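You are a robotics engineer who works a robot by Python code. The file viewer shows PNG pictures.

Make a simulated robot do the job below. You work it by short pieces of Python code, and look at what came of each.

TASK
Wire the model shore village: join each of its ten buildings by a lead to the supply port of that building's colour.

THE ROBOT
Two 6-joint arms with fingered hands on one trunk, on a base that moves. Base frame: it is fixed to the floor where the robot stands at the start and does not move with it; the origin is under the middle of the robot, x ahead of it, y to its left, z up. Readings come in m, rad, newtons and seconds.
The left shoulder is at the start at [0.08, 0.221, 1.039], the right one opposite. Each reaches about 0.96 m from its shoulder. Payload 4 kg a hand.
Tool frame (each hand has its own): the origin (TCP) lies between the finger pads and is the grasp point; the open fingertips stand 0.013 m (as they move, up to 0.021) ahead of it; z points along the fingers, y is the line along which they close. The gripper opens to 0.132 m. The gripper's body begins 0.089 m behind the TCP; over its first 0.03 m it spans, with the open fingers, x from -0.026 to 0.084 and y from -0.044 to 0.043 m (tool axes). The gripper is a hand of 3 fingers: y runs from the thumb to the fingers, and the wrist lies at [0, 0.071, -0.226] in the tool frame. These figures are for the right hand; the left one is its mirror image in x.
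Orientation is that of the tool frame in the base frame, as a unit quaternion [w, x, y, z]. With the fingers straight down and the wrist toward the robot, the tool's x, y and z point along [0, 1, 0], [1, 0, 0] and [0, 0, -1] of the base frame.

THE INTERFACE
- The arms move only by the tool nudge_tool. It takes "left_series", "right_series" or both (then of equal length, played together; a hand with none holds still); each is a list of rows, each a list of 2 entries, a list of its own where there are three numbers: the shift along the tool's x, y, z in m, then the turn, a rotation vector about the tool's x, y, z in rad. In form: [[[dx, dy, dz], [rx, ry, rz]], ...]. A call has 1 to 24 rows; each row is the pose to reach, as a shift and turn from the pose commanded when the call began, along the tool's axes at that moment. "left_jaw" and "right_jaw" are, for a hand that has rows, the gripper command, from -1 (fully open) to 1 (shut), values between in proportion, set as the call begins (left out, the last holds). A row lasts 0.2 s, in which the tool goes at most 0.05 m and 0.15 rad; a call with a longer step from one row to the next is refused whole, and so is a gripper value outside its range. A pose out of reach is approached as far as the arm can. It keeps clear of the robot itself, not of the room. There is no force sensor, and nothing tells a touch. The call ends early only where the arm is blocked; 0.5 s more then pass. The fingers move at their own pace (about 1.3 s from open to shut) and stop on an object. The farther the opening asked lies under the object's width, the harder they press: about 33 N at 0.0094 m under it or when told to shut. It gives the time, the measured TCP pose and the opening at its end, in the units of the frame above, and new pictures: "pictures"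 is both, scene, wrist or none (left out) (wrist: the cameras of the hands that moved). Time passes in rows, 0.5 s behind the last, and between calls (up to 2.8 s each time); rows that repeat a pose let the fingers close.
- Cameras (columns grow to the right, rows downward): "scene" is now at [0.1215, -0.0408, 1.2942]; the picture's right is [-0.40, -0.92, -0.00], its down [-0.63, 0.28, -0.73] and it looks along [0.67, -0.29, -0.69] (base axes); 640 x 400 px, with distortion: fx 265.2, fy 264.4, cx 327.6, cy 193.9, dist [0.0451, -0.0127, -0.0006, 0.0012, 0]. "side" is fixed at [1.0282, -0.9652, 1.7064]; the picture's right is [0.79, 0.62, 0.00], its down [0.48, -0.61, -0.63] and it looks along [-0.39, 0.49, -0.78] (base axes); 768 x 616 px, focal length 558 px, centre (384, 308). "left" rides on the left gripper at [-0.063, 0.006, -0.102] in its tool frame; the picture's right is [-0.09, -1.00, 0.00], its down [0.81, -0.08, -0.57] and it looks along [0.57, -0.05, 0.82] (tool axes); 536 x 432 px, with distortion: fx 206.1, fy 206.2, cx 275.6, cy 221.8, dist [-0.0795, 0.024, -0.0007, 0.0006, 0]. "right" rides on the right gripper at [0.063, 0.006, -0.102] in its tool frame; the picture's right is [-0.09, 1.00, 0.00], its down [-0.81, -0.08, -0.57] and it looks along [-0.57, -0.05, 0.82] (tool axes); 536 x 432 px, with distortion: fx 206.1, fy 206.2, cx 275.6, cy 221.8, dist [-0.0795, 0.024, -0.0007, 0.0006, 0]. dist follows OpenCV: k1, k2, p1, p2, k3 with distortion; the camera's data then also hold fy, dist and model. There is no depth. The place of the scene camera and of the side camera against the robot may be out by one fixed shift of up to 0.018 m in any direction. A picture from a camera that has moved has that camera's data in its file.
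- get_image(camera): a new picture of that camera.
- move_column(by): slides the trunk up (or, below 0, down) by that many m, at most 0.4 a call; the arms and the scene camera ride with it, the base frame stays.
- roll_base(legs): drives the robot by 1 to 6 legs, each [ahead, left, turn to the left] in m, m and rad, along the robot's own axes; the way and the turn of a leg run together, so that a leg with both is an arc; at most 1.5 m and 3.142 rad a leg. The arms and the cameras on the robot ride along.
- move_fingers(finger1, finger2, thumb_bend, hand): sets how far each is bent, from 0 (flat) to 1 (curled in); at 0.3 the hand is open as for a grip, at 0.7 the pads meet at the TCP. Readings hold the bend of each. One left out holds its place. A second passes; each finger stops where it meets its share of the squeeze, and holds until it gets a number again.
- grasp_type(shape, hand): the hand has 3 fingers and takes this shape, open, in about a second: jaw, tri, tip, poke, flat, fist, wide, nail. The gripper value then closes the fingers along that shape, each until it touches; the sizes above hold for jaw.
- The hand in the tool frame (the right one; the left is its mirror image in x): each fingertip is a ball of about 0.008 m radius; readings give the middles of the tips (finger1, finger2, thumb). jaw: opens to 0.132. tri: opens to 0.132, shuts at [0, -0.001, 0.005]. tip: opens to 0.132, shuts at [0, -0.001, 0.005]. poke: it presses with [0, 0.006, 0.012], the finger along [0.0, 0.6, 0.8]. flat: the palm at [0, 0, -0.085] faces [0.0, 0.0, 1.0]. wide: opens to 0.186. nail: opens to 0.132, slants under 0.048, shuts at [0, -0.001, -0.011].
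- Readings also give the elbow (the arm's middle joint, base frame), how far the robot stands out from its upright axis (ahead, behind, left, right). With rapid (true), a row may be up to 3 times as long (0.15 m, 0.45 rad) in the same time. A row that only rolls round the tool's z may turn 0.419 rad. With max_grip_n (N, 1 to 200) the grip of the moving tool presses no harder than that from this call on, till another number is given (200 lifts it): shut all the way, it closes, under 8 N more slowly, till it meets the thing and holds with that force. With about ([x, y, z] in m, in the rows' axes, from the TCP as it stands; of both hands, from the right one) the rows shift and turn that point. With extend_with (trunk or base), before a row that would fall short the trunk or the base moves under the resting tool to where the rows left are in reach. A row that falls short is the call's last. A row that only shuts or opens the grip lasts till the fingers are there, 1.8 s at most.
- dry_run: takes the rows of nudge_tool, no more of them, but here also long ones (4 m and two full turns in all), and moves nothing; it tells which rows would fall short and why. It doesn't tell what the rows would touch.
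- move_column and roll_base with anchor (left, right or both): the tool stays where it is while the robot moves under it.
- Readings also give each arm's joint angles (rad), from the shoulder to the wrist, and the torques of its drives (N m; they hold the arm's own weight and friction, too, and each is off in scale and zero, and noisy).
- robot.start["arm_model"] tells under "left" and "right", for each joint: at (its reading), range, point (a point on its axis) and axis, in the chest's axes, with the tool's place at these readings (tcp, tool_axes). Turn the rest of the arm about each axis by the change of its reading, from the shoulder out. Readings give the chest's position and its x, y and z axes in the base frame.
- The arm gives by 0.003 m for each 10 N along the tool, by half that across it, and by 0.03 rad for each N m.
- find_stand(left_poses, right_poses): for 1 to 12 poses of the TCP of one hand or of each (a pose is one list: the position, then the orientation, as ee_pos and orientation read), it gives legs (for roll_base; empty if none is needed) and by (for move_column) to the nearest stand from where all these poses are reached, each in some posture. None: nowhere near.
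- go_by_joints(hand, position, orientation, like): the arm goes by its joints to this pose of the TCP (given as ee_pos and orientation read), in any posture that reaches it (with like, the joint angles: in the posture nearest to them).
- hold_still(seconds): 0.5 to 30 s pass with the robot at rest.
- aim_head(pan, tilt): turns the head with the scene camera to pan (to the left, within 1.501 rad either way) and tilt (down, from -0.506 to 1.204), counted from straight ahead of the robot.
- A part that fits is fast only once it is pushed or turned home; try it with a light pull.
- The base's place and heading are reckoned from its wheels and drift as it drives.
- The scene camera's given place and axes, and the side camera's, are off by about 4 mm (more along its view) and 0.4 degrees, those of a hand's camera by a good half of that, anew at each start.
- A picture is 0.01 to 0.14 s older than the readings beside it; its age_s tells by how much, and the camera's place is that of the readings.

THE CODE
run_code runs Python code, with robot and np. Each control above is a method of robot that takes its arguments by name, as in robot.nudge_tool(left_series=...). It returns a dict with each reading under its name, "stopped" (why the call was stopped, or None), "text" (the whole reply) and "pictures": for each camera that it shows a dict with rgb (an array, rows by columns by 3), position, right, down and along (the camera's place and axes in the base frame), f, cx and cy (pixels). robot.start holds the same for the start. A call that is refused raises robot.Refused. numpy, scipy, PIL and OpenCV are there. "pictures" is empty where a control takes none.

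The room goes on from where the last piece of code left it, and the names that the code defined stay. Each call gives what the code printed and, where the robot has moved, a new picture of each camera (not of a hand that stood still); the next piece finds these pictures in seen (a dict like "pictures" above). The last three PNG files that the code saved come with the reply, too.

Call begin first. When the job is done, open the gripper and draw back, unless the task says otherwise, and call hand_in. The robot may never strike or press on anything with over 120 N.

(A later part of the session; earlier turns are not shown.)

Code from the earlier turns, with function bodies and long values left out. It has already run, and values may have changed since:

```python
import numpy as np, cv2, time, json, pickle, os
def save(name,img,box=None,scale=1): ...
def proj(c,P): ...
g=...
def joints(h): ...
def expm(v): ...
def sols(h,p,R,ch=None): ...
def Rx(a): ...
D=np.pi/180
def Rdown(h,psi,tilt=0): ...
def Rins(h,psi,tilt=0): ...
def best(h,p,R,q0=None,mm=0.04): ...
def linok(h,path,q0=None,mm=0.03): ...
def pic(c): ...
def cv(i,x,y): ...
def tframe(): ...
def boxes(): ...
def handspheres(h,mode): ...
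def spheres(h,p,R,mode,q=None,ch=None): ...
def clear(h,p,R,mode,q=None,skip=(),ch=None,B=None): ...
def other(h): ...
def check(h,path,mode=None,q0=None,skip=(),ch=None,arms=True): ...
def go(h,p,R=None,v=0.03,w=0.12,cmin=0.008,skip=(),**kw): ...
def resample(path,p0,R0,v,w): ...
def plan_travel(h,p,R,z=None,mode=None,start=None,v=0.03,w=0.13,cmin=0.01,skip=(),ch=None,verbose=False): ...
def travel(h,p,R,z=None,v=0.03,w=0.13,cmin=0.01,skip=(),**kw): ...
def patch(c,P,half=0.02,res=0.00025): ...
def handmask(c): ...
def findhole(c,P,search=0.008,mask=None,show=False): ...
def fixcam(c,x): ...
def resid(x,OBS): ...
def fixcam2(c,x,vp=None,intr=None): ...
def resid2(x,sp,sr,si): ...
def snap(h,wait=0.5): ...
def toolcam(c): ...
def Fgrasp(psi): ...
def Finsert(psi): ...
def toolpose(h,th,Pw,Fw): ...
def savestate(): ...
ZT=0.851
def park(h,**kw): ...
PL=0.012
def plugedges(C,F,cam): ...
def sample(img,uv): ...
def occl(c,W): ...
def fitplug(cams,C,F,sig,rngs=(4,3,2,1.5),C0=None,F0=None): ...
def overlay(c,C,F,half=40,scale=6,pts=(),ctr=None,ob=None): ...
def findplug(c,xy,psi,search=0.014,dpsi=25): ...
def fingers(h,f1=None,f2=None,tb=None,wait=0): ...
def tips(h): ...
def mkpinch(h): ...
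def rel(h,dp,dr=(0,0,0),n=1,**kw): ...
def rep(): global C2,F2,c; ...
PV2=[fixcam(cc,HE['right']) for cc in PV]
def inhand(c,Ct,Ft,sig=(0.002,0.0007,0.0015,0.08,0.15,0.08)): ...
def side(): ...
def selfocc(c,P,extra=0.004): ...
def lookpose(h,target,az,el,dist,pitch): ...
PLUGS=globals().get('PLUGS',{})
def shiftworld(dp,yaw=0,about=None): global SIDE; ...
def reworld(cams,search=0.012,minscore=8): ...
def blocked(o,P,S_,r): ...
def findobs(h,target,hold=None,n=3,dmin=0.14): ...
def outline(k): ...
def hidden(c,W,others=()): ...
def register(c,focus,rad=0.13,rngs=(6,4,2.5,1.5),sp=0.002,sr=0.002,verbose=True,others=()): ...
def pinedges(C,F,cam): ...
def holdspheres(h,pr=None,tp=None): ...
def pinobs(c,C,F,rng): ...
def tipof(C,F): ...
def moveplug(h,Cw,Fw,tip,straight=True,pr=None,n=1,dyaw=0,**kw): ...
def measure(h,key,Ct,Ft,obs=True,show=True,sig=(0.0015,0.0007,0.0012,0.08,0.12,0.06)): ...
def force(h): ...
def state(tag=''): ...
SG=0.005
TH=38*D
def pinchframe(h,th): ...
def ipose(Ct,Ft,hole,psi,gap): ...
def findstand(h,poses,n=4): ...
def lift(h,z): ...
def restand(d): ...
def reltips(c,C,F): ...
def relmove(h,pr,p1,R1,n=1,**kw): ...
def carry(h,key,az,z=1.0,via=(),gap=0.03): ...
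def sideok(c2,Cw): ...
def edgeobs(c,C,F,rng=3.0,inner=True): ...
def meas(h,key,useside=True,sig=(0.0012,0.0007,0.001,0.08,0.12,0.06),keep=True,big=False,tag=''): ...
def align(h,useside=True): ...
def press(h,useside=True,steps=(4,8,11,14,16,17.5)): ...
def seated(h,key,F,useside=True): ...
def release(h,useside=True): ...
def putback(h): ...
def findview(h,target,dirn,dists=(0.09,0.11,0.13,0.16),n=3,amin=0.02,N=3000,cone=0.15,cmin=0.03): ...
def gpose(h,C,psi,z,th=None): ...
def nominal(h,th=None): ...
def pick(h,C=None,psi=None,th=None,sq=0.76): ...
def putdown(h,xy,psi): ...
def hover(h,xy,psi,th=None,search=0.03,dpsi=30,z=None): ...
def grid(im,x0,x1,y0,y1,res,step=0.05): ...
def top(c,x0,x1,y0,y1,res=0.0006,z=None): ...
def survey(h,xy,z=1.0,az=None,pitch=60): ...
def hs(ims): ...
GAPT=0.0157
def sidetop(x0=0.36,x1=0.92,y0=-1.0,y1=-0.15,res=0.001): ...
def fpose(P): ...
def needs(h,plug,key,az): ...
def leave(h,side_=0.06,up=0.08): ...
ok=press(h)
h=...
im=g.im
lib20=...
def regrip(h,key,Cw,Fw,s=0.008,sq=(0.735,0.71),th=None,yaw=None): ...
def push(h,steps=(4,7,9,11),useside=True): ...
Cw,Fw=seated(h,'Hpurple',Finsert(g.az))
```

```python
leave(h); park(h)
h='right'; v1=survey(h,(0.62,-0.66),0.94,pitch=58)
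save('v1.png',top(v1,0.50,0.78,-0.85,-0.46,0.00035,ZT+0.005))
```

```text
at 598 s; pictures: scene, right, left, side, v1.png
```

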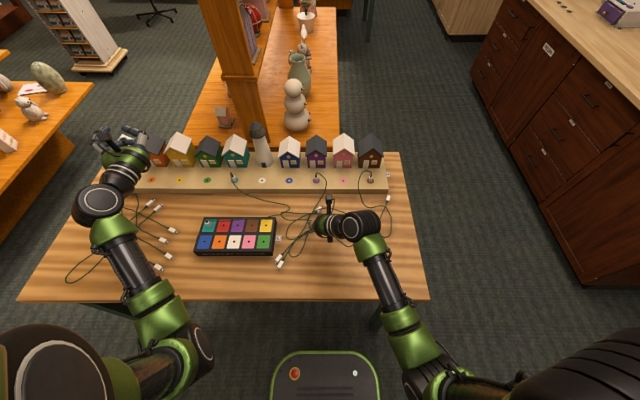

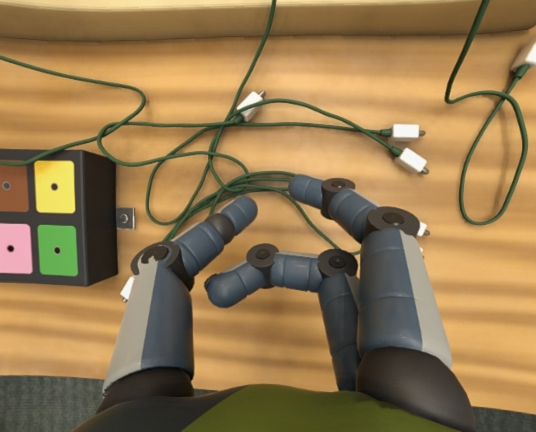

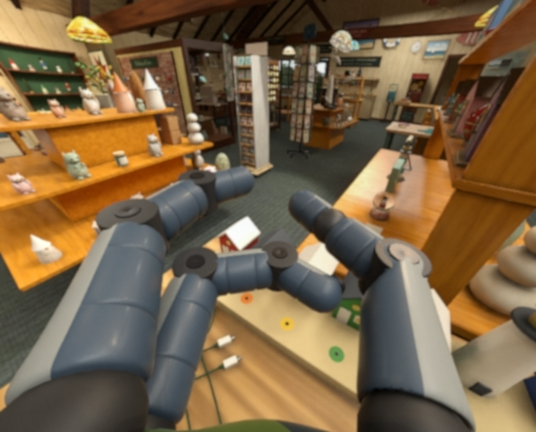

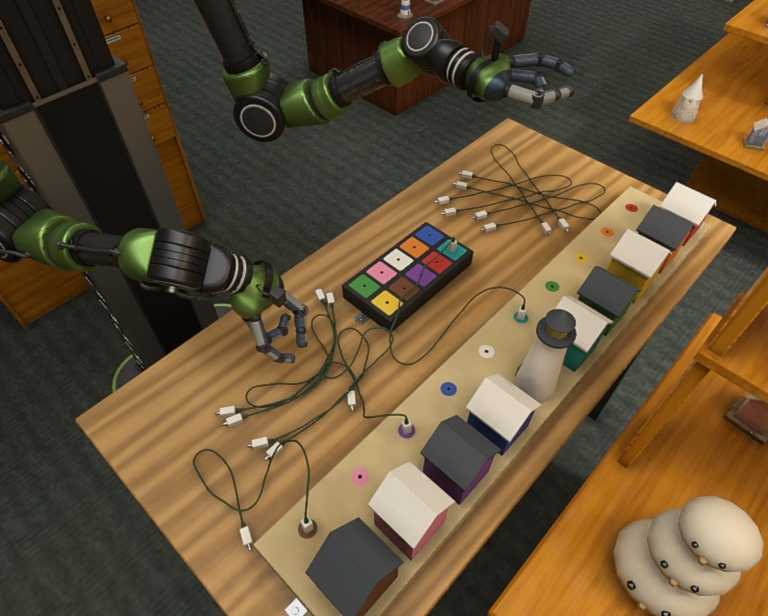

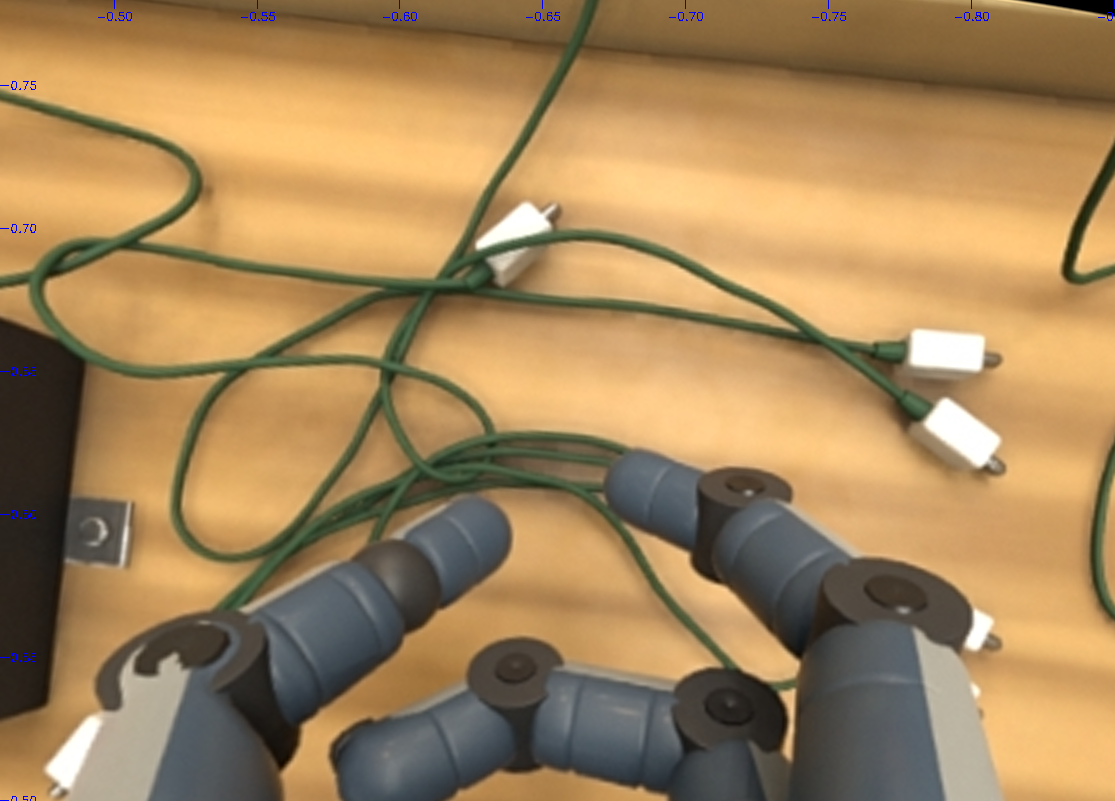

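```python
lib21 = r'''
def poker(h):
    fingers(h,0.36,None,0.62,wait=0.8)
def pokeR(h,psi,tip=15):
    R=Rdown(h,psi,0)
    for s in (1,-1):
        R2=expm(R[:,0]*s*tip*D)@R; t=tips(h)@R2.T
        if t[2,2]>t[0,2]+0.008: return R2
def rake(h,pts,zs=None,psis=None,hgt=0.0095,v=0.008,show=True,up=0.04):
    zs=ZT if zs is None else zs; f1=tips(h)[0]; P=[np.array([p[0],p[1],(p[2] if len(p)>2 else zs+hgt)]) for p in pts]; bst=None
    for psi in (psis if psis is not None else range(-180,180,20)):
        R=pokeR(h,psi*D); so=[(m,q) for m,q in sols(h,P[0]-R@f1,R) if q[5]<0]
        if not so or so[0][0]<0.1: continue
        k=check(h,[(p-R@f1+[0,0,dz],R) for p,dz in [(P[0],up)]+[(p,0) for p in P]+[(P[-1],up)]],q0=so[0][1],skip=('table',) if zs==ZT else ('table','supply'))
        if k['m']<0.08 or k['c'][0]<0.008 or k['a']<0.02: continue
        cost=np.abs(so[0][1]-joints(h)).sum()
        if bst is None or cost<bst[0]: bst=(cost,psi,R)
    R=bst[2]; print('rake psi',bst[1]); travel(h,P[0]-R@f1+[0,0,up],R); c=snap(h)
    relmove(h,c['pose'],P[0]-R@f1,R,n=5); c=snap(h); pp,RR=c['pose']; e=P[0]-(RR@c['tips'][0]+pp); print('start err',(e*1000).round(1)); ims=[c['rgb']]
    rel(h,e*[0.7,0.7,0.8])
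    for a,b in zip(P[:-1],P[1:]): rel(h,b-a,n=int(min(24,np.ceil(np.linalg.norm(b-a)/v))))
    ims.append(pic(h)['rgb']); d=P[-1]-P[-2]; rel(h,-0.004*d/np.linalg.norm(d)+[0,0,0.004]); rel(h,[0,0,up],n=3)
    if show: save('r.png',hs(ims))
def hs(ims):
    n=min(i.shape[0] for i in ims); return np.hstack([i[:n] for i in ims])
'''
open('/workdir/lib21.py','w').write(lib21); exec(lib21)
for k,xy,ps in (('E2',(0.628,-0.795),-130),('E1',(0.657,-0.79),-92)):
    C,psi,F,info=findplug(v1,xy,ps*D,0.008,15); PLUGS[k]=(C,psi); print(k,C,psi/D,info['rms'],info['score'])
lift(h,0.96); poker(h); print(tips(h))
rake(h,[(0.637,-0.812),(0.641,-0.797),(0.674,-0.787)],show=False)
v1=survey(h,(0.62,-0.72),0.94,pitch=58)
save('v1.png',top(v1,0.54,0.76,-0.87,-0.58,0.0004,ZT+0.005))
```

```text
E2 [ 0.6276 -0.7928  0.857 ] -126.80266748795295 0.9332466269081264 177.2053985595703
E1 [ 0.6554 -0.7874  0.857 ] -94.55876826030335 0.8909800015801999 172.6427459716797
[[ 0.0118  0.0642  0.0042]
 [-0.0119 -0.0215 -0.0438]
 [ 0.     -0.0217  0.0051]]
rake psi 140
start err [ 0.1  0.7 -0.1]
at 612 s; pictures: scene, right, side, v1.png
```

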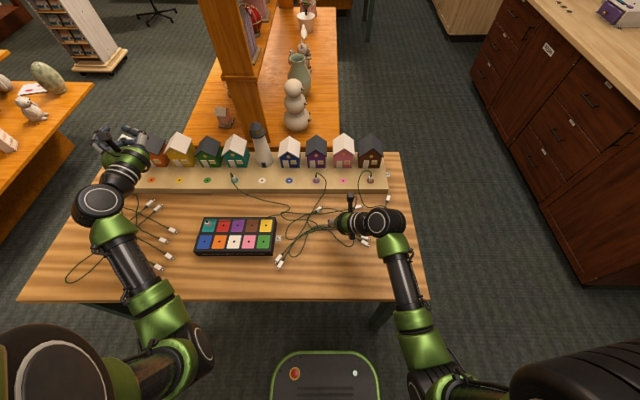

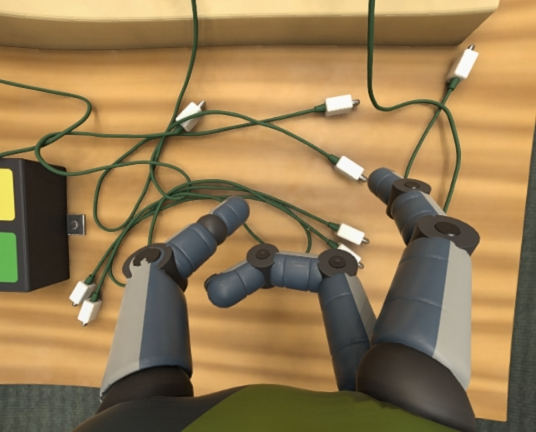

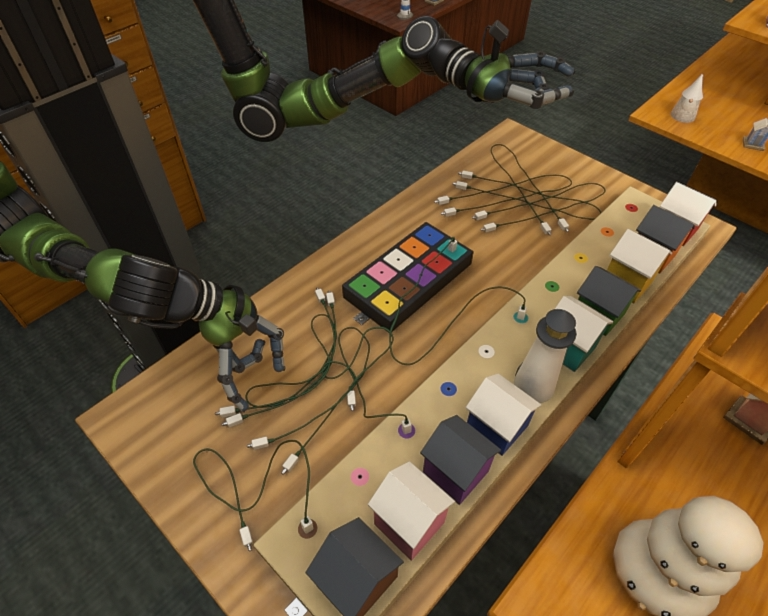

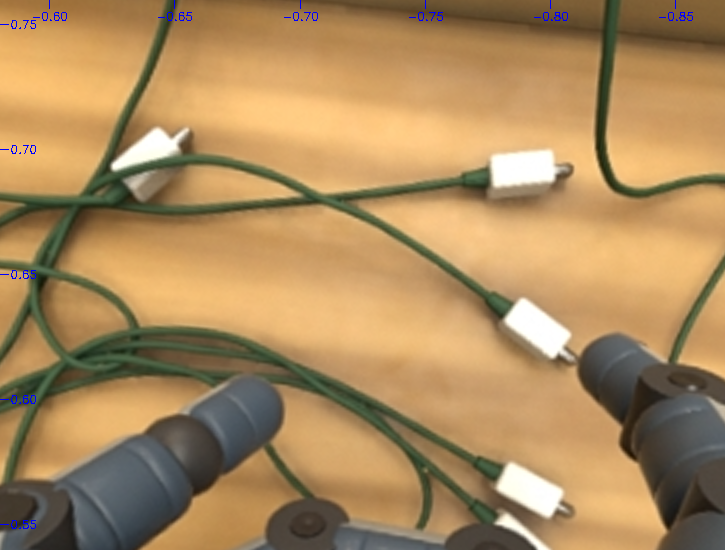

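```python
lib22 = r'''
def held(h,tag='held'):
    c=snap(h); Ct,Ft,info,tc=inhand(c,g.Ct,g.Ft,(0.002,0.0015,0.0015,0.1,0.15,0.1)); tp=tips(h); g.Ct,g.Ft=Ct,Ft; g.gap=1000*np.linalg.norm(tp[0]-tp[2])
    print(tag,'gap %.1f'%g.gap,'dev',(info['x'][:3]*1000).round(1),(info['x'][3:6]/D).round(1),'rms %.2f'%info['rms'],'tips',(((tp-Ct)@Ft)[[0,2]]*1000).round(1).tolist())
    return overlay(tc,Ct,Ft,40,5)
def pick(h,C=None,psi=None,th=None,sq=0.74,up=0.045):
    C=g.pk['C'] if C is None else C; psi=g.pk['psi'] if psi is None else psi; th=th or g.pk['th']; sb=1 if h=='right' else -1
    go(h,*gpose(h,C,psi,0.027,th),v=0.015,cmin=0.002); c=snap(h)
    C1,psi1,F,info=findplug(c,C,psi,0.004,6); psi=psi+0.5*((psi1-psi+np.pi)%(2*np.pi)-np.pi); C=0.3*C+0.7*C1; ims=[overlay(c,C1,F,40,5)]
    p,R=gpose(h,C,psi,0.0104,th); cl=clear(h,p,R,'pinch',skip=('table',))
    if cl[0]<0.002: raise RuntimeError('grasp too close: %s'%(cl,))
    relmove(h,c['pose'],p,R,n=3)
    for it in range(3):
        c=snap(h); C1,F1,info=fitplug([c],C,Fgrasp(psi),[0.0015,0.0015,0.0002,0.01,0.01,0.03],rngs=(3,2,1.5)); t=reltips(c,C1,F1)
        ea=t[1,0]+SG; eb=t[1,1]-sb*GAPT; ez=-t[1,2]-0.0046
        print('tips',(t*1000).round(1).tolist(),'err',round(ea*1000,1),round(eb*1000,1),round(ez*1000,1))
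        if abs(ea)<0.002 and abs(eb)<0.0015 and ez<0.0006: break
        if it<2: rel(h,-ea*F1[:,0]-eb*F1[:,1]-np.array([0,0,max(0,min(ez,0.0012))]))
    ims.append(overlay(c,C1,F1,40,5))
    if ez>0.0025: save('p.png',hs(ims)); raise RuntimeError('tips stay too high')
    fingers(h,sq,None,None,wait=0.5); rel(h,[0,0,up],n=5); g.Ct,g.Ft=nominal(h,th); g.h=h
    ims.append(held(h)); save('p.png',hs(ims))
'''
open('/workdir/lib22.py','w').write(lib22); exec(lib22)
SG=0.006
C,psi,F,info=findplug(v1,(0.628,-0.795),-127*D,0.008,15); PLUGS['E2']=(C,psi)
lift('right',1.0); park('right')
for az in (-30,-10): print(az,findstand('left',needs('left','E2','Hblue',az),2))
```

```text
-30 [(-0.308, 0.36, array([ 0.  ,  0.  , -0.12]), 1.34), (-0.304, 0.4, array([ 0.  ,  0.  , -0.16]), 1.3)]
-10 [(-0.308, 0.36, array([ 0.  ,  0.  , -0.12]), 1.34), (-0.304, 0.4, array([ 0.  ,  0.  , -0.16]), 1.3)]
at 617 s; pictures: scene, right, side
```

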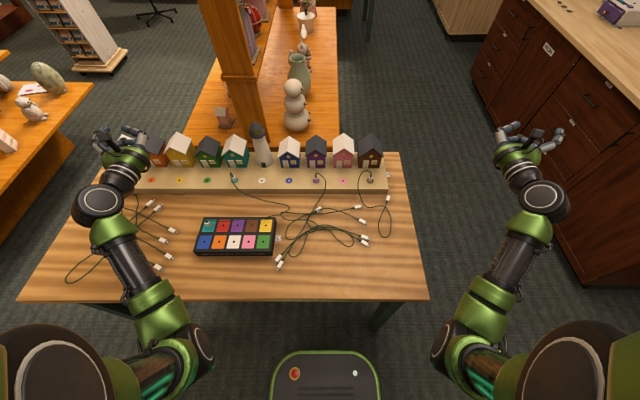

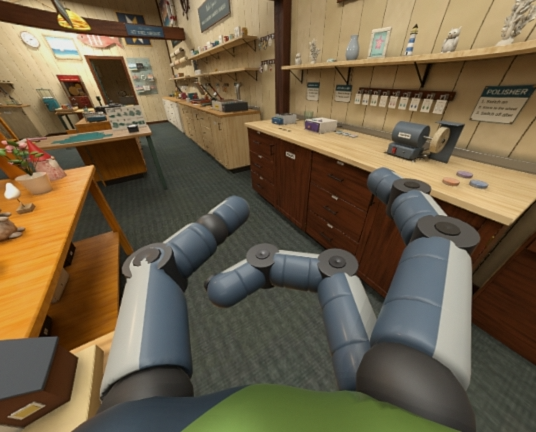

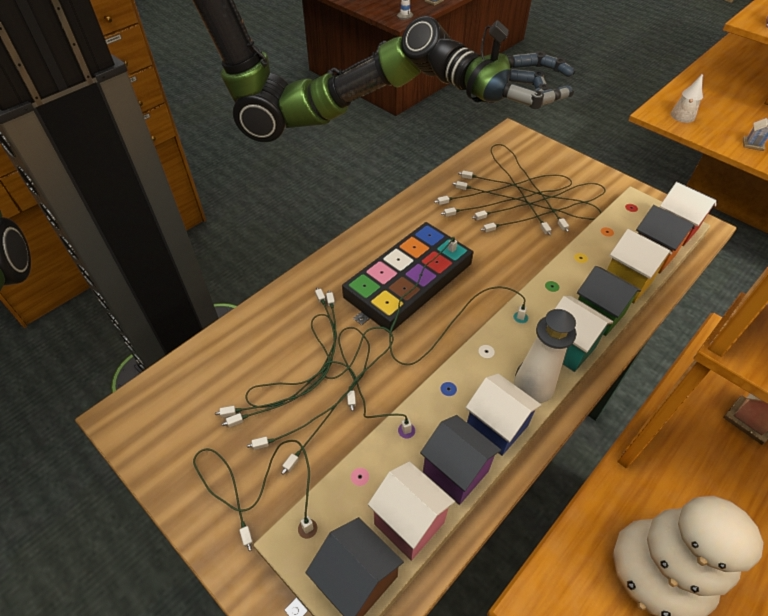

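```python
restand([0,0,-0.10]); h='left'
C,psi=hover(h,*PLUGS['E2'],search=0.012,dpsi=10); pick(h)
print(tips(h)[[0,2]].tolist()); fingers(h,0.76,None,None,wait=0.5); im=held(h,'again'); print(tips(h)[[0,2]].tolist())
```

```text
stand [-0.749  -0.2988  1.3602]
plug [ 0.629  -0.7906  0.8571] -126.2 rms 0.95 score 131
tips [[-1.9, 20.6, -6.2], [-7.2, -16.4, -5.4]] err -1.2 -0.7 0.8
tips [[0.1, 20.5, -5.4], [-4.7, -16.6, -4.5]] err 1.3 -0.9 -0.1
held gap 24.2 dev [-0.6 -0.3  0.4] [-1.6 -0.2  4.8] rms 0.30 tips [[-7.0, 12.2, -3.9], [-6.5, -11.8, -6.4]]
[[-0.0129, 0.005, 0.0027], [0.0001, -0.0153, 0.0044]]
again gap 23.3 dev [ 1.9  2.1 -1.1] [0.9 7.2 4.9] rms 0.68 tips [[-3.8, 13.8, -5.0], [-6.6, -9.2, -7.7]]
[[-0.0114, 0.0097, 0.0031], [0.0003, -0.0105, 0.0035]]
at 639 s; pictures: scene, right, left, side, p.png
```

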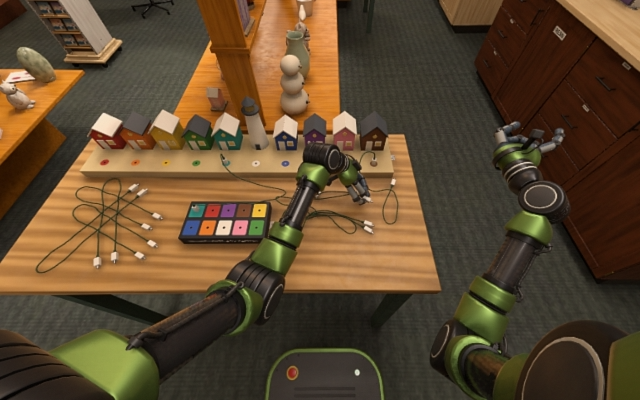

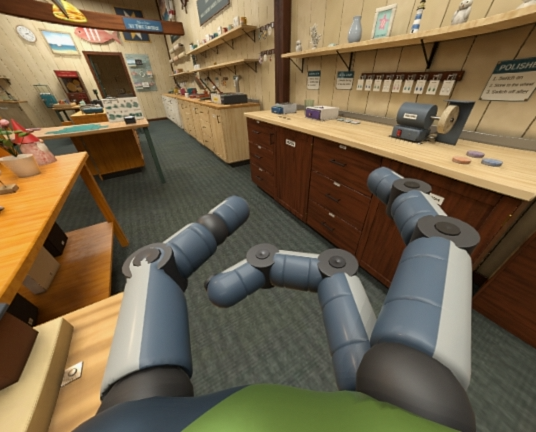

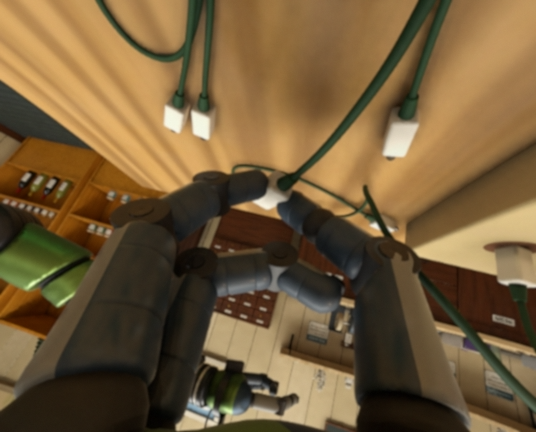

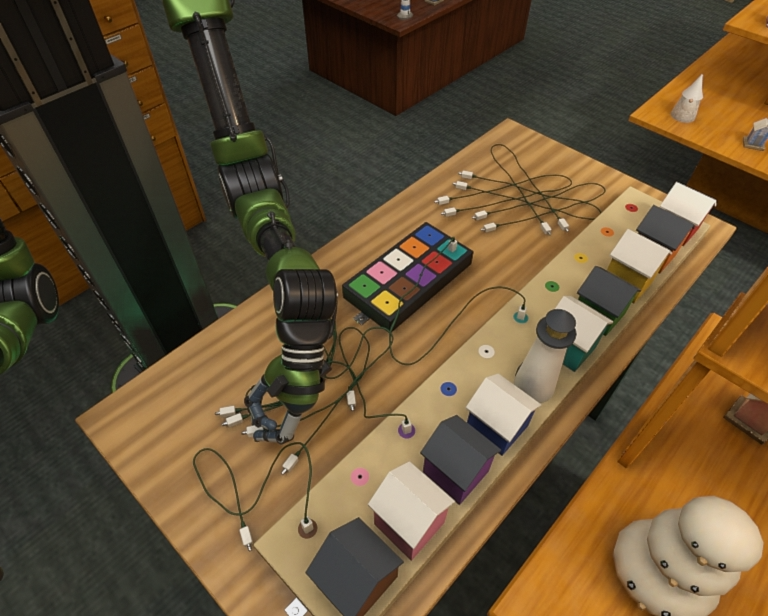

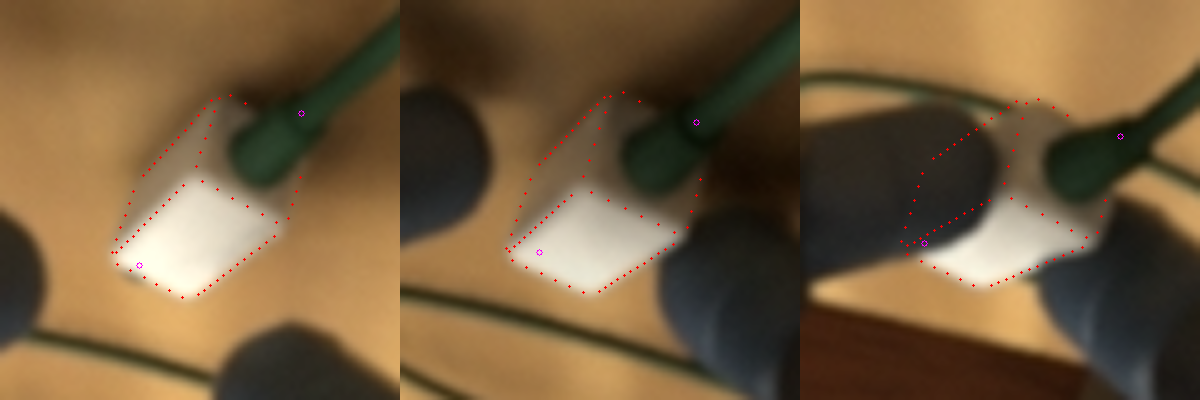

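```python
lib23 = r'''
def fromtips(h,Ft=None,s=None,dd=0.005):
    tp=tips(h); u=tp[0]-tp[2]; u/=np.linalg.norm(u); Ft=nominal(h)[1] if Ft is None else Ft
    b=u*np.sign(u@Ft[:,1]); a=Ft[:,0]-b*(Ft[:,0]@b); a/=np.linalg.norm(a); F=np.c_[a,b,np.cross(a,b)]
    return (tp[0]+tp[2])/2+F@[SG if s is None else s,0,dd],F
def refit(h):
    c=snap(h); C0,F0=fromtips(h); rs=np.random.RandomState(1); res=[]
    for i in range(14):
        tc=toolcam(c); tc['pose']=(np.zeros(3),np.eye(3))
        C1=C0+F0@(rs.randn(3)*[0.001,0.0005,0.001])*(i>0); F1=F0@expm(rs.randn(3)*0.1*(i>0))
        C_,F_,info=fitplug([tc],C1,F1,(0.002,0.0008,0.0015,0.15,0.2,0.15),C0=C0,F0=F0); o=info['ob'][0]
        e=((proj(tc,o['P']@F_.T+C_)-o['uv'])*o['n']).sum(1); res.append(((o['w']*np.exp(-e*e/0.5)).sum(),C_,F_,info))
    res.sort(key=lambda r:-r[0]); s,g.Ct,g.Ft,info=res[0]; tp=tips(h)
    print('refit',[round(r[0],1) for r in res[:5]],(info['x'][:3]*1000).round(1),(info['x'][3:6]/D).round(1),'tips',(((tp-g.Ct)@g.Ft)[[0,2]]*1000).round(1).tolist())
    return overlay(tc,g.Ct,g.Ft,40,6)
'''
open('/workdir/lib23.py','w').write(lib23); exec(lib23)
save('p.png',refit(h))
```

```text
refit [11.1, 11.0, 11.0, 11.0, 10.9] [-1.1 -0.4  0. ] [-5.7  6.7  7.6] tips [[-2.7, 13.1, -4.2], [-5.6, -10.0, -6.7]]
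at 640 s; pictures: scene, side, p.png
```

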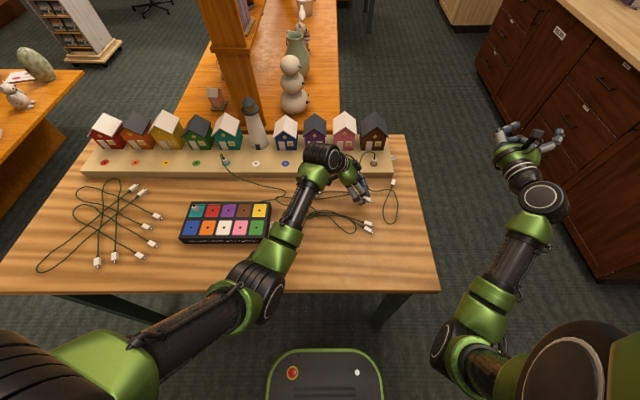

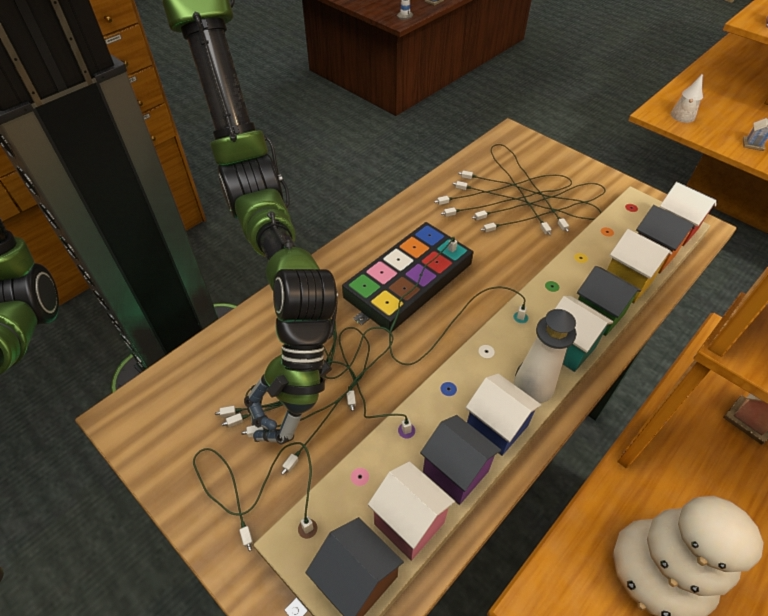

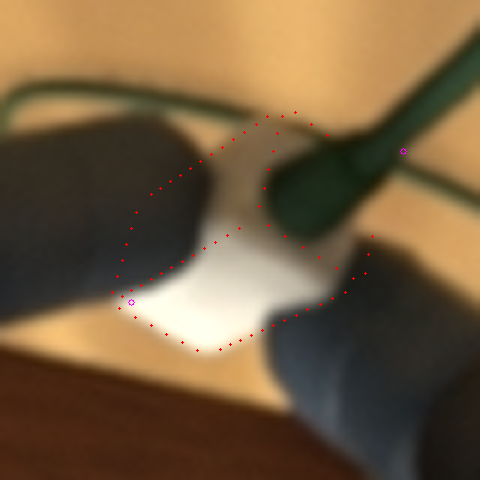

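```python
Cx,Fx,info=fitplug(PV2,np.array([0.4977,-0.4983,0.8574]),Fgrasp(83.5*D),[0.002]*3+[0.02,0.02,0.1])
c_=PV2[1]; Cx,Fx,info=fitplug([c_],Cx,Fx,[0.002,0.002,0.0003,0.02,0.02,0.05]); f=c_['rgb'].astype(np.float32); t_=np.arange(-0.006,0.006,0.00005)
for s_ in (0.0135,0.015,0.017,0.019,0.021,0.0225,0.025,0.03):
    v=c_['position']-Cx; n=np.cross(Fx[:,0],v); n/=np.linalg.norm(n)
    pr=sample(f,proj(c_,Cx-Fx[:,0]*s_+np.outer(t_,n))[None])[0][:,0]; thr=(pr.min()+np.median(np.r_[pr[:10],pr[-10:]]))/2; ii=np.where(pr<thr)[0]
    print(s_,round((t_[ii[-1]]-t_[ii[0]])*500,2),round((t_[ii[-1]]+t_[ii[0]])*500,2))
lib24 = r'''
SR0=0.0036; SR1=0.0024
def sleeveobs(c,C,F,rng):
    cl=F.T@(c['position']-C); v=cl-np.array([-0.016,0,0]); v/=np.linalg.norm(v); a=np.array([1.,0,0]); n=np.cross(a,v); n/=np.linalg.norm(n); m=np.cross(n,a); m*=-np.sign(m@v)
    P=[];T=[];M=[]
    for s in np.linspace(0.0135,0.0195,5):
        r=SR0+(SR1-SR0)*(s-0.012)/0.01
        for sg in (-1,1): P.append(-s*a+sg*r*n); T.append(a+sg*0.12*n); M.append(sg*n)
    if cl[0]<-0.02:
        for ph in np.linspace(-1.2,1.2,7):
            o=-np.cos(ph)*m+np.sin(ph)*n; P.append(-PL*a+SR0*o); T.append(np.sin(ph)*m+np.cos(ph)*n); M.append(o)
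    P,T,M=map(np.array,(P,T,M)); W=P@F.T+C; uv=proj(c,W); t=proj(c,W+0.001*T@F.T)-uv; t/=np.linalg.norm(t,axis=1)[:,None]; nn=np.c_[-t[:,1],t[:,0]]
    nn*=np.sign(((proj(c,W+0.001*M@F.T)-uv)*nn).sum(1))[:,None]
    if 'grn' not in c:
        f=c['rgb'].astype(np.float32); c['grn']=cv2.GaussianBlur(np.clip((f[...,1]-np.maximum(f[...,0],f[...,2]))/(f[...,1]+15),-0.1,0.2),(0,0),0.5); c['lum']=f.mean(2)
    s=np.arange(-rng-1,rng+1.01,0.25); q=uv[:,None]+nn[:,None]*s[None,:,None]; lum=sample(c['lum'],q); gi=sample(c['grn'],q-2.0*nn[:,None]); go_=sample(c['grn'],q+2.0*nn[:,None])
    mag=(lum[:,4:]-lum[:,:-4]); good=(np.clip(gi/0.08,0,1)*np.clip((0.06-go_)/0.06,0,1))[:,2:-2]; s=s[2:-2]
    j=(mag*good)[:,2:-2].argmax(1)+2; ii=np.arange(len(j))
    for it in range(3): j=np.clip(np.where(mag[ii,j+1]>mag[ii,j],j+1,np.where(mag[ii,j-1]>mag[ii,j],j-1,j)),2,len(s)-3)
    a_,b,cc=mag[ii,j-2],mag[ii,j],mag[ii,j+2]; off=np.clip(0.25*(a_-cc)/np.minimum(a_-2*b+cc,-1e-3),-0.5,0.5)
    w=np.clip((b-2)/10,0,1)*good[ii,j]*0.8
    return dict(P=P,n=nn,uv=uv+nn*(s[j]+off)[:,None],w=w,K=np.zeros(len(P)))
_edgeobs1=globals().get('_edgeobs1',edgeobs)
def edgeobs(c,C,F,rng=3.0,inner=True):
    o=_edgeobs1(c,C,F,rng,inner)
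    if 'hand' in c and 'occ' not in c:
        s=sleeveobs(c,C,F,rng); o={k:np.concatenate([o[k],s[k]]) for k in ('P','n','uv','w','K')}
    return o
'''
open('/workdir/lib24.py','w').write(lib24); exec(lib24)
im=refit(h)
cc=toolcam(snap(h)); cc['pose']=(np.zeros(3),np.eye(3)); o=edgeobs(cc,g.Ct,g.Ft,2)
C_,F_,i_=fitplug([c_|{'hand':'right'}],Cx,Fx,[0.002,0.002,0.0003,0.02,0.02,0.05])
save('p.png',hs([overlay(cc,g.Ct,g.Ft,40,6,ob=o),overlay(c_,C_,F_,40,6,ob=i_['ob'][0])]))
```

```text
0.0135 3.8 -0.3
0.015 3.62 -0.38
0.017 3.42 -0.33
0.019 3.17 -0.28
0.021 2.95 -0.2
0.0225 2.57 -0.28
0.025 1.75 -0.4
0.03 1.7 -0.45
refit [20.3, 20.3, 20.1, 19.9, 19.8] [-1.8  0.5 -1.2] [-1.9  0.7  1.6] tips [[-3.8, 11.4, -3.5], [-4.5, -12.0, -4.3]]
at 641 s; pictures: scene, side, p.png
```

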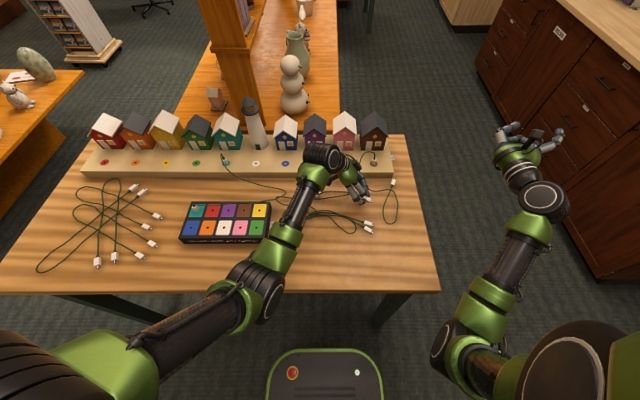

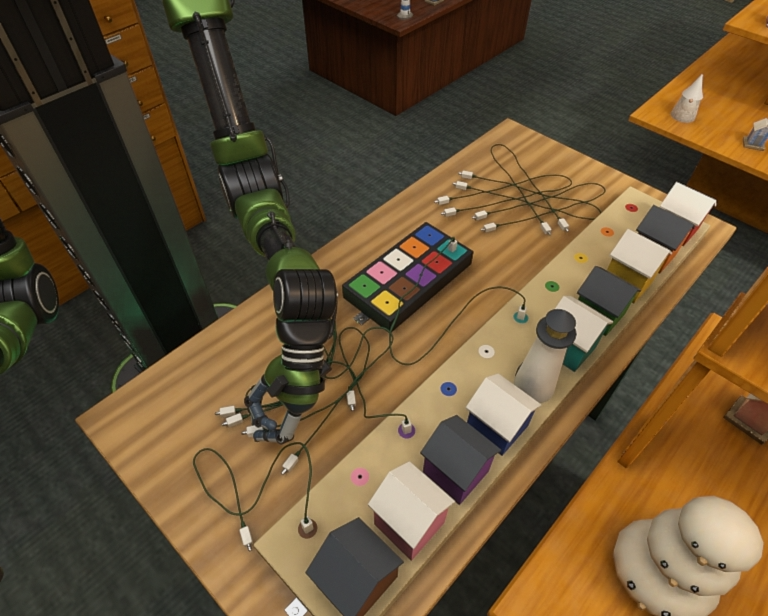

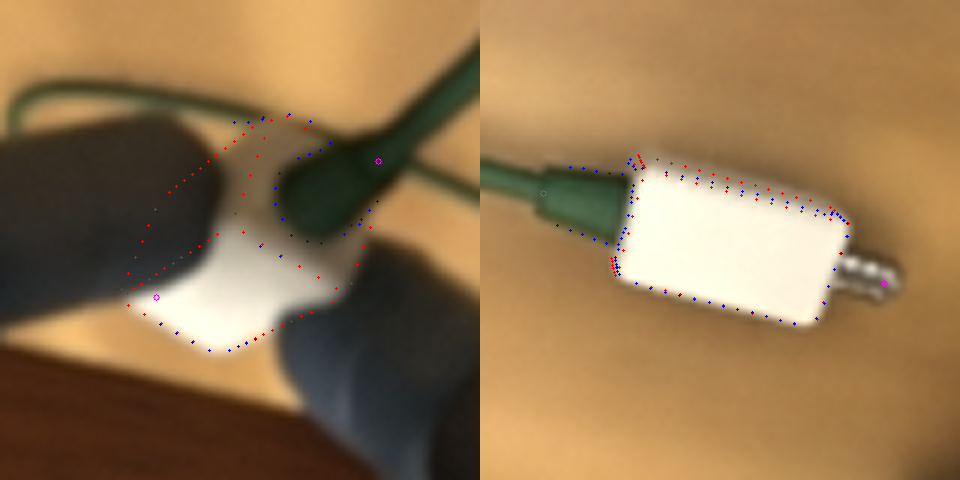

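```python
SR0=0.0039; SR1=0.0028
go(h,[0.64,-0.72,0.99],v=0.02); go(h,[0.68,-0.58,1.0],v=0.02)
carry(h,'Hblue',-15*D,z=0.98); align(h)
```

```text
reg 64 [ 0.6 -0.   1.7] own [ 3.6 -0.5 28. ] [-1.4  0. ] rms 1.20 d [ 1.3 -0.4  0.8] [ 0.  1. -0.] tq [17.5  9.3]
 reg 56 [ 0.5 -0.4  0.6] own [-1.4 -0.4 11.5] [-0.8  0.3] | +side(29) [-2.   0.1 13.7] [ 0.2 -0.7] rms 1.03 d [-0.9  0.2 -0.7] [ 2. -0. -1.] tq [16.6  9.9]
 reg 56 [0.8 0.2 0.1] own [-0.6 -0.9  1.8] [-2.5 -1.2] | +side(28) [-0.3 -0.4  2.9] [-0.7 -1.6] rms 1.10 d [-0.2 -0.1 -0.3] [ 1.  1. -1.] tq [16.6  9.8]
at 657 s; pictures: scene, left, side, m.png
```

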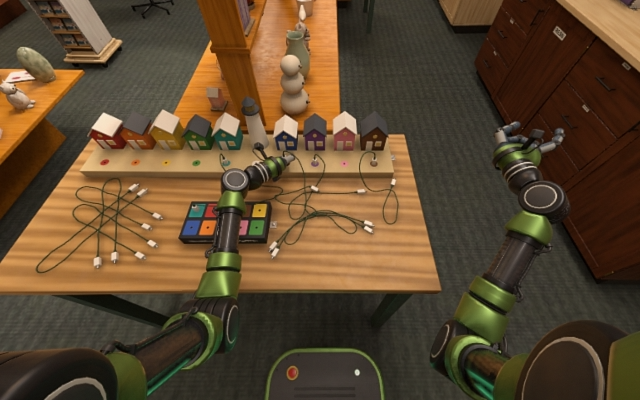

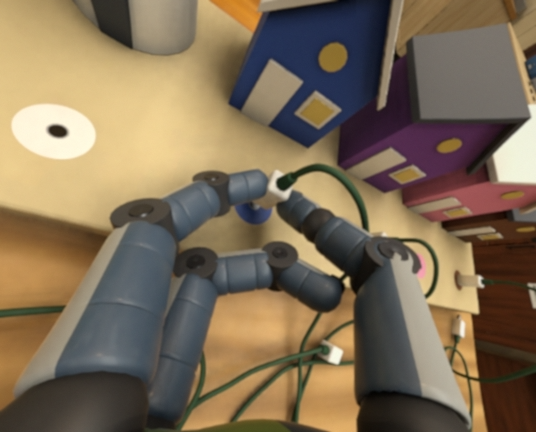

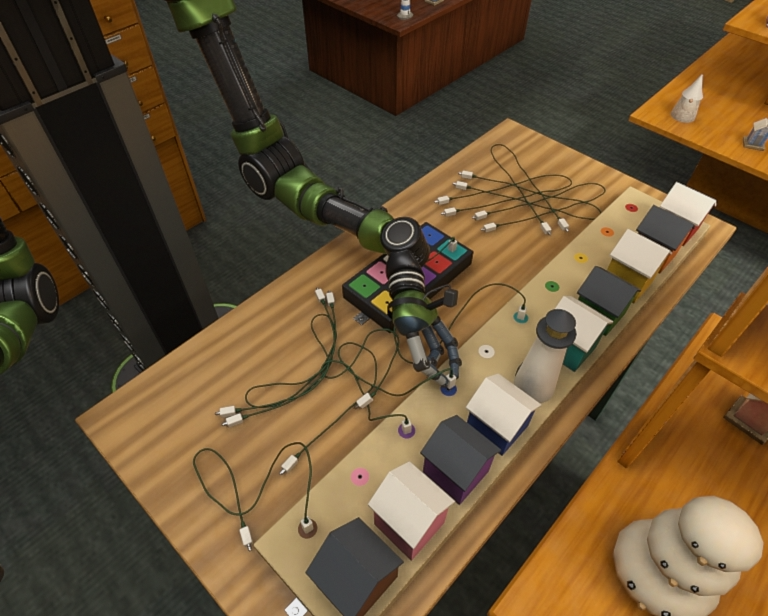

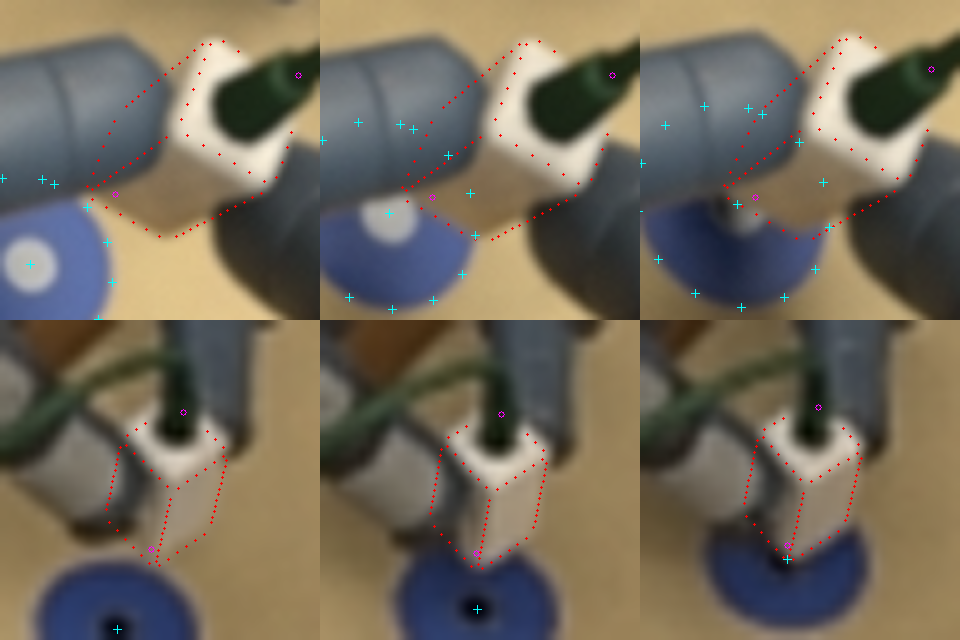

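```python
ok=press(h); print(ok)
if ok: os.remove('m.png'); release(h)
```

```text
4.0 reg 47 [ 0.5 -0.2  0.8] own [-2.2 -1.4 -2.2] [-8.1 -0.1] | +side(28) [-1.9 -1.  -2. ] [-7.4  0.3] rms 0.93 d [ 0.4 -0.6  0.4] [14.  7. -1.] tq [14.5  7.7]
      hand sank -1.8
 8.0 reg 45 [0.3 0.1 1.4] own [-1.7 -0.9 -4.8] [-8.   1.1] | +side(29) [-1.6 -0.3 -4. ] [-6.8  1.1] rms 0.93 d [-0.  -0.2  0.4] [16.  7. -0.] tq [12.8  6. ]
      hand sank -4.2
11.0 reg 42 [ 0.4 -0.2  0.9] own [-0.7  0.5 -5.8] [-7.2  3. ] | +side(29) [-0.8  0.7 -5. ] [-6.2  2.3] rms 0.96 d [-0.2  0.1  0.4] [17.  7.  1.] tq [10.7  4.3]
      hand sank -5.4
14.0 reg 41 [ 0.5 -0.9  1. ] own [-0.8  0.5 -6.9] [-7.5  4. ] | +side(29) [-0.9  0.8 -5.8] [-6.3  3.2] rms 0.98 d [-0.4  0.1  0.3] [17.  8.  2.] tq [9.2 2.7]
      hand sank -6.5
16.0 reg 33 [0.5 0.4 0.9] own [-0.8  0.4 -9.9] [-6.8  3.8] | +side(29) [-1.   0.6 -8.7] [-6.   2.9] rms 0.97 d [-0.4  0.3  0.4] [18.  7.  1.] tq [10.8  4.2]
      hand sank -9.3
17.5 reg 38 [0.1 0.3 0.4] own [ -0.8   0.6 -10.2] [-7.2  4. ] | +side(29) [-1.   0.8 -9.1] [-6.5  3.3] rms 1.00 d [-0.4  0.3  0.2] [17.  8.  2.] tq [9.2 2.4]
      hand sank -9.8
False
at 665 s; pictures: scene, left, side, m.png
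```

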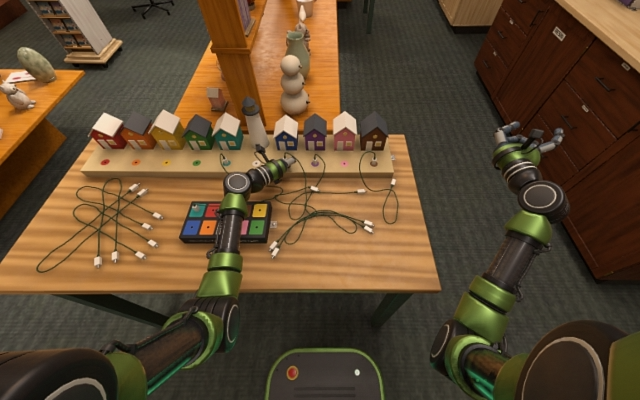

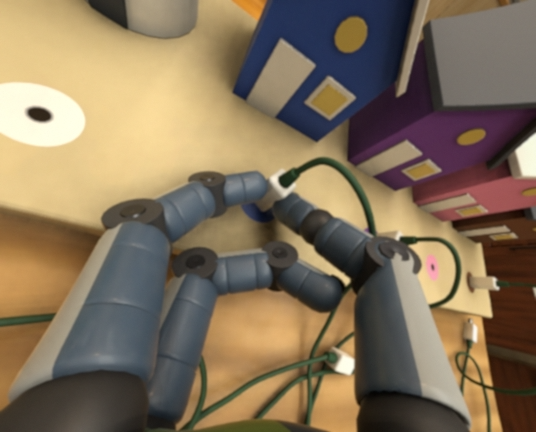

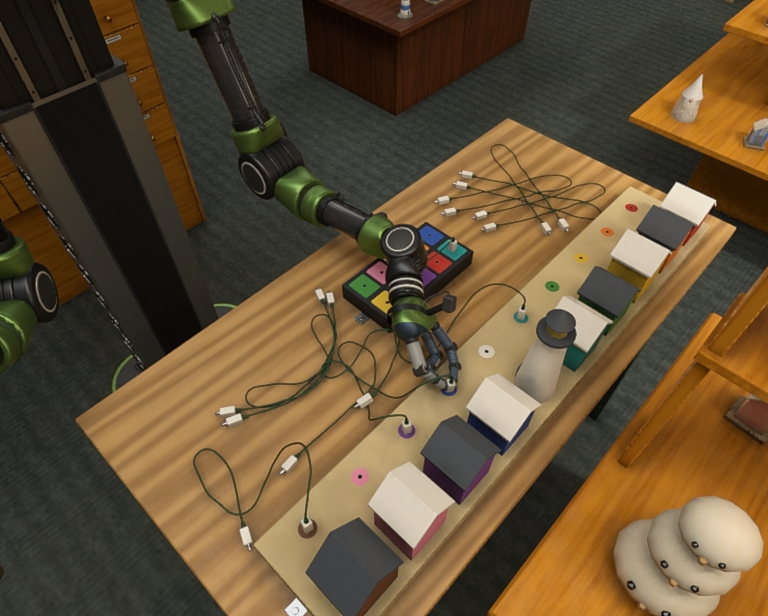

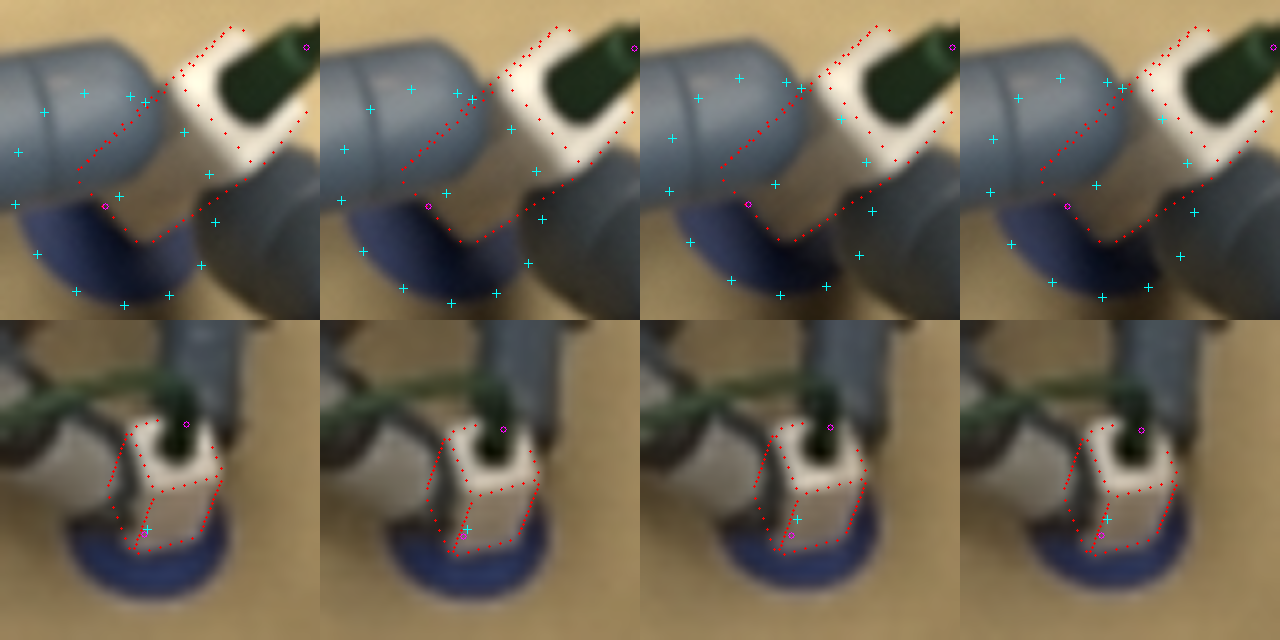

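```python
release(h); leave(h); park(h)
h='right'; v1=survey(h,(0.63,-0.60),0.93,pitch=58)
save('v1.png',top(v1,0.54,0.80,-0.82,-0.44,0.0004,ZT+0.005))
```

```text
seated Hblue tip [ 0.  -0.2 -8.8] lean [-2.4 -0.3] rms 1.03 reg 72
at 682 s; pictures: scene, right, left, side, s.png, v1.png
```

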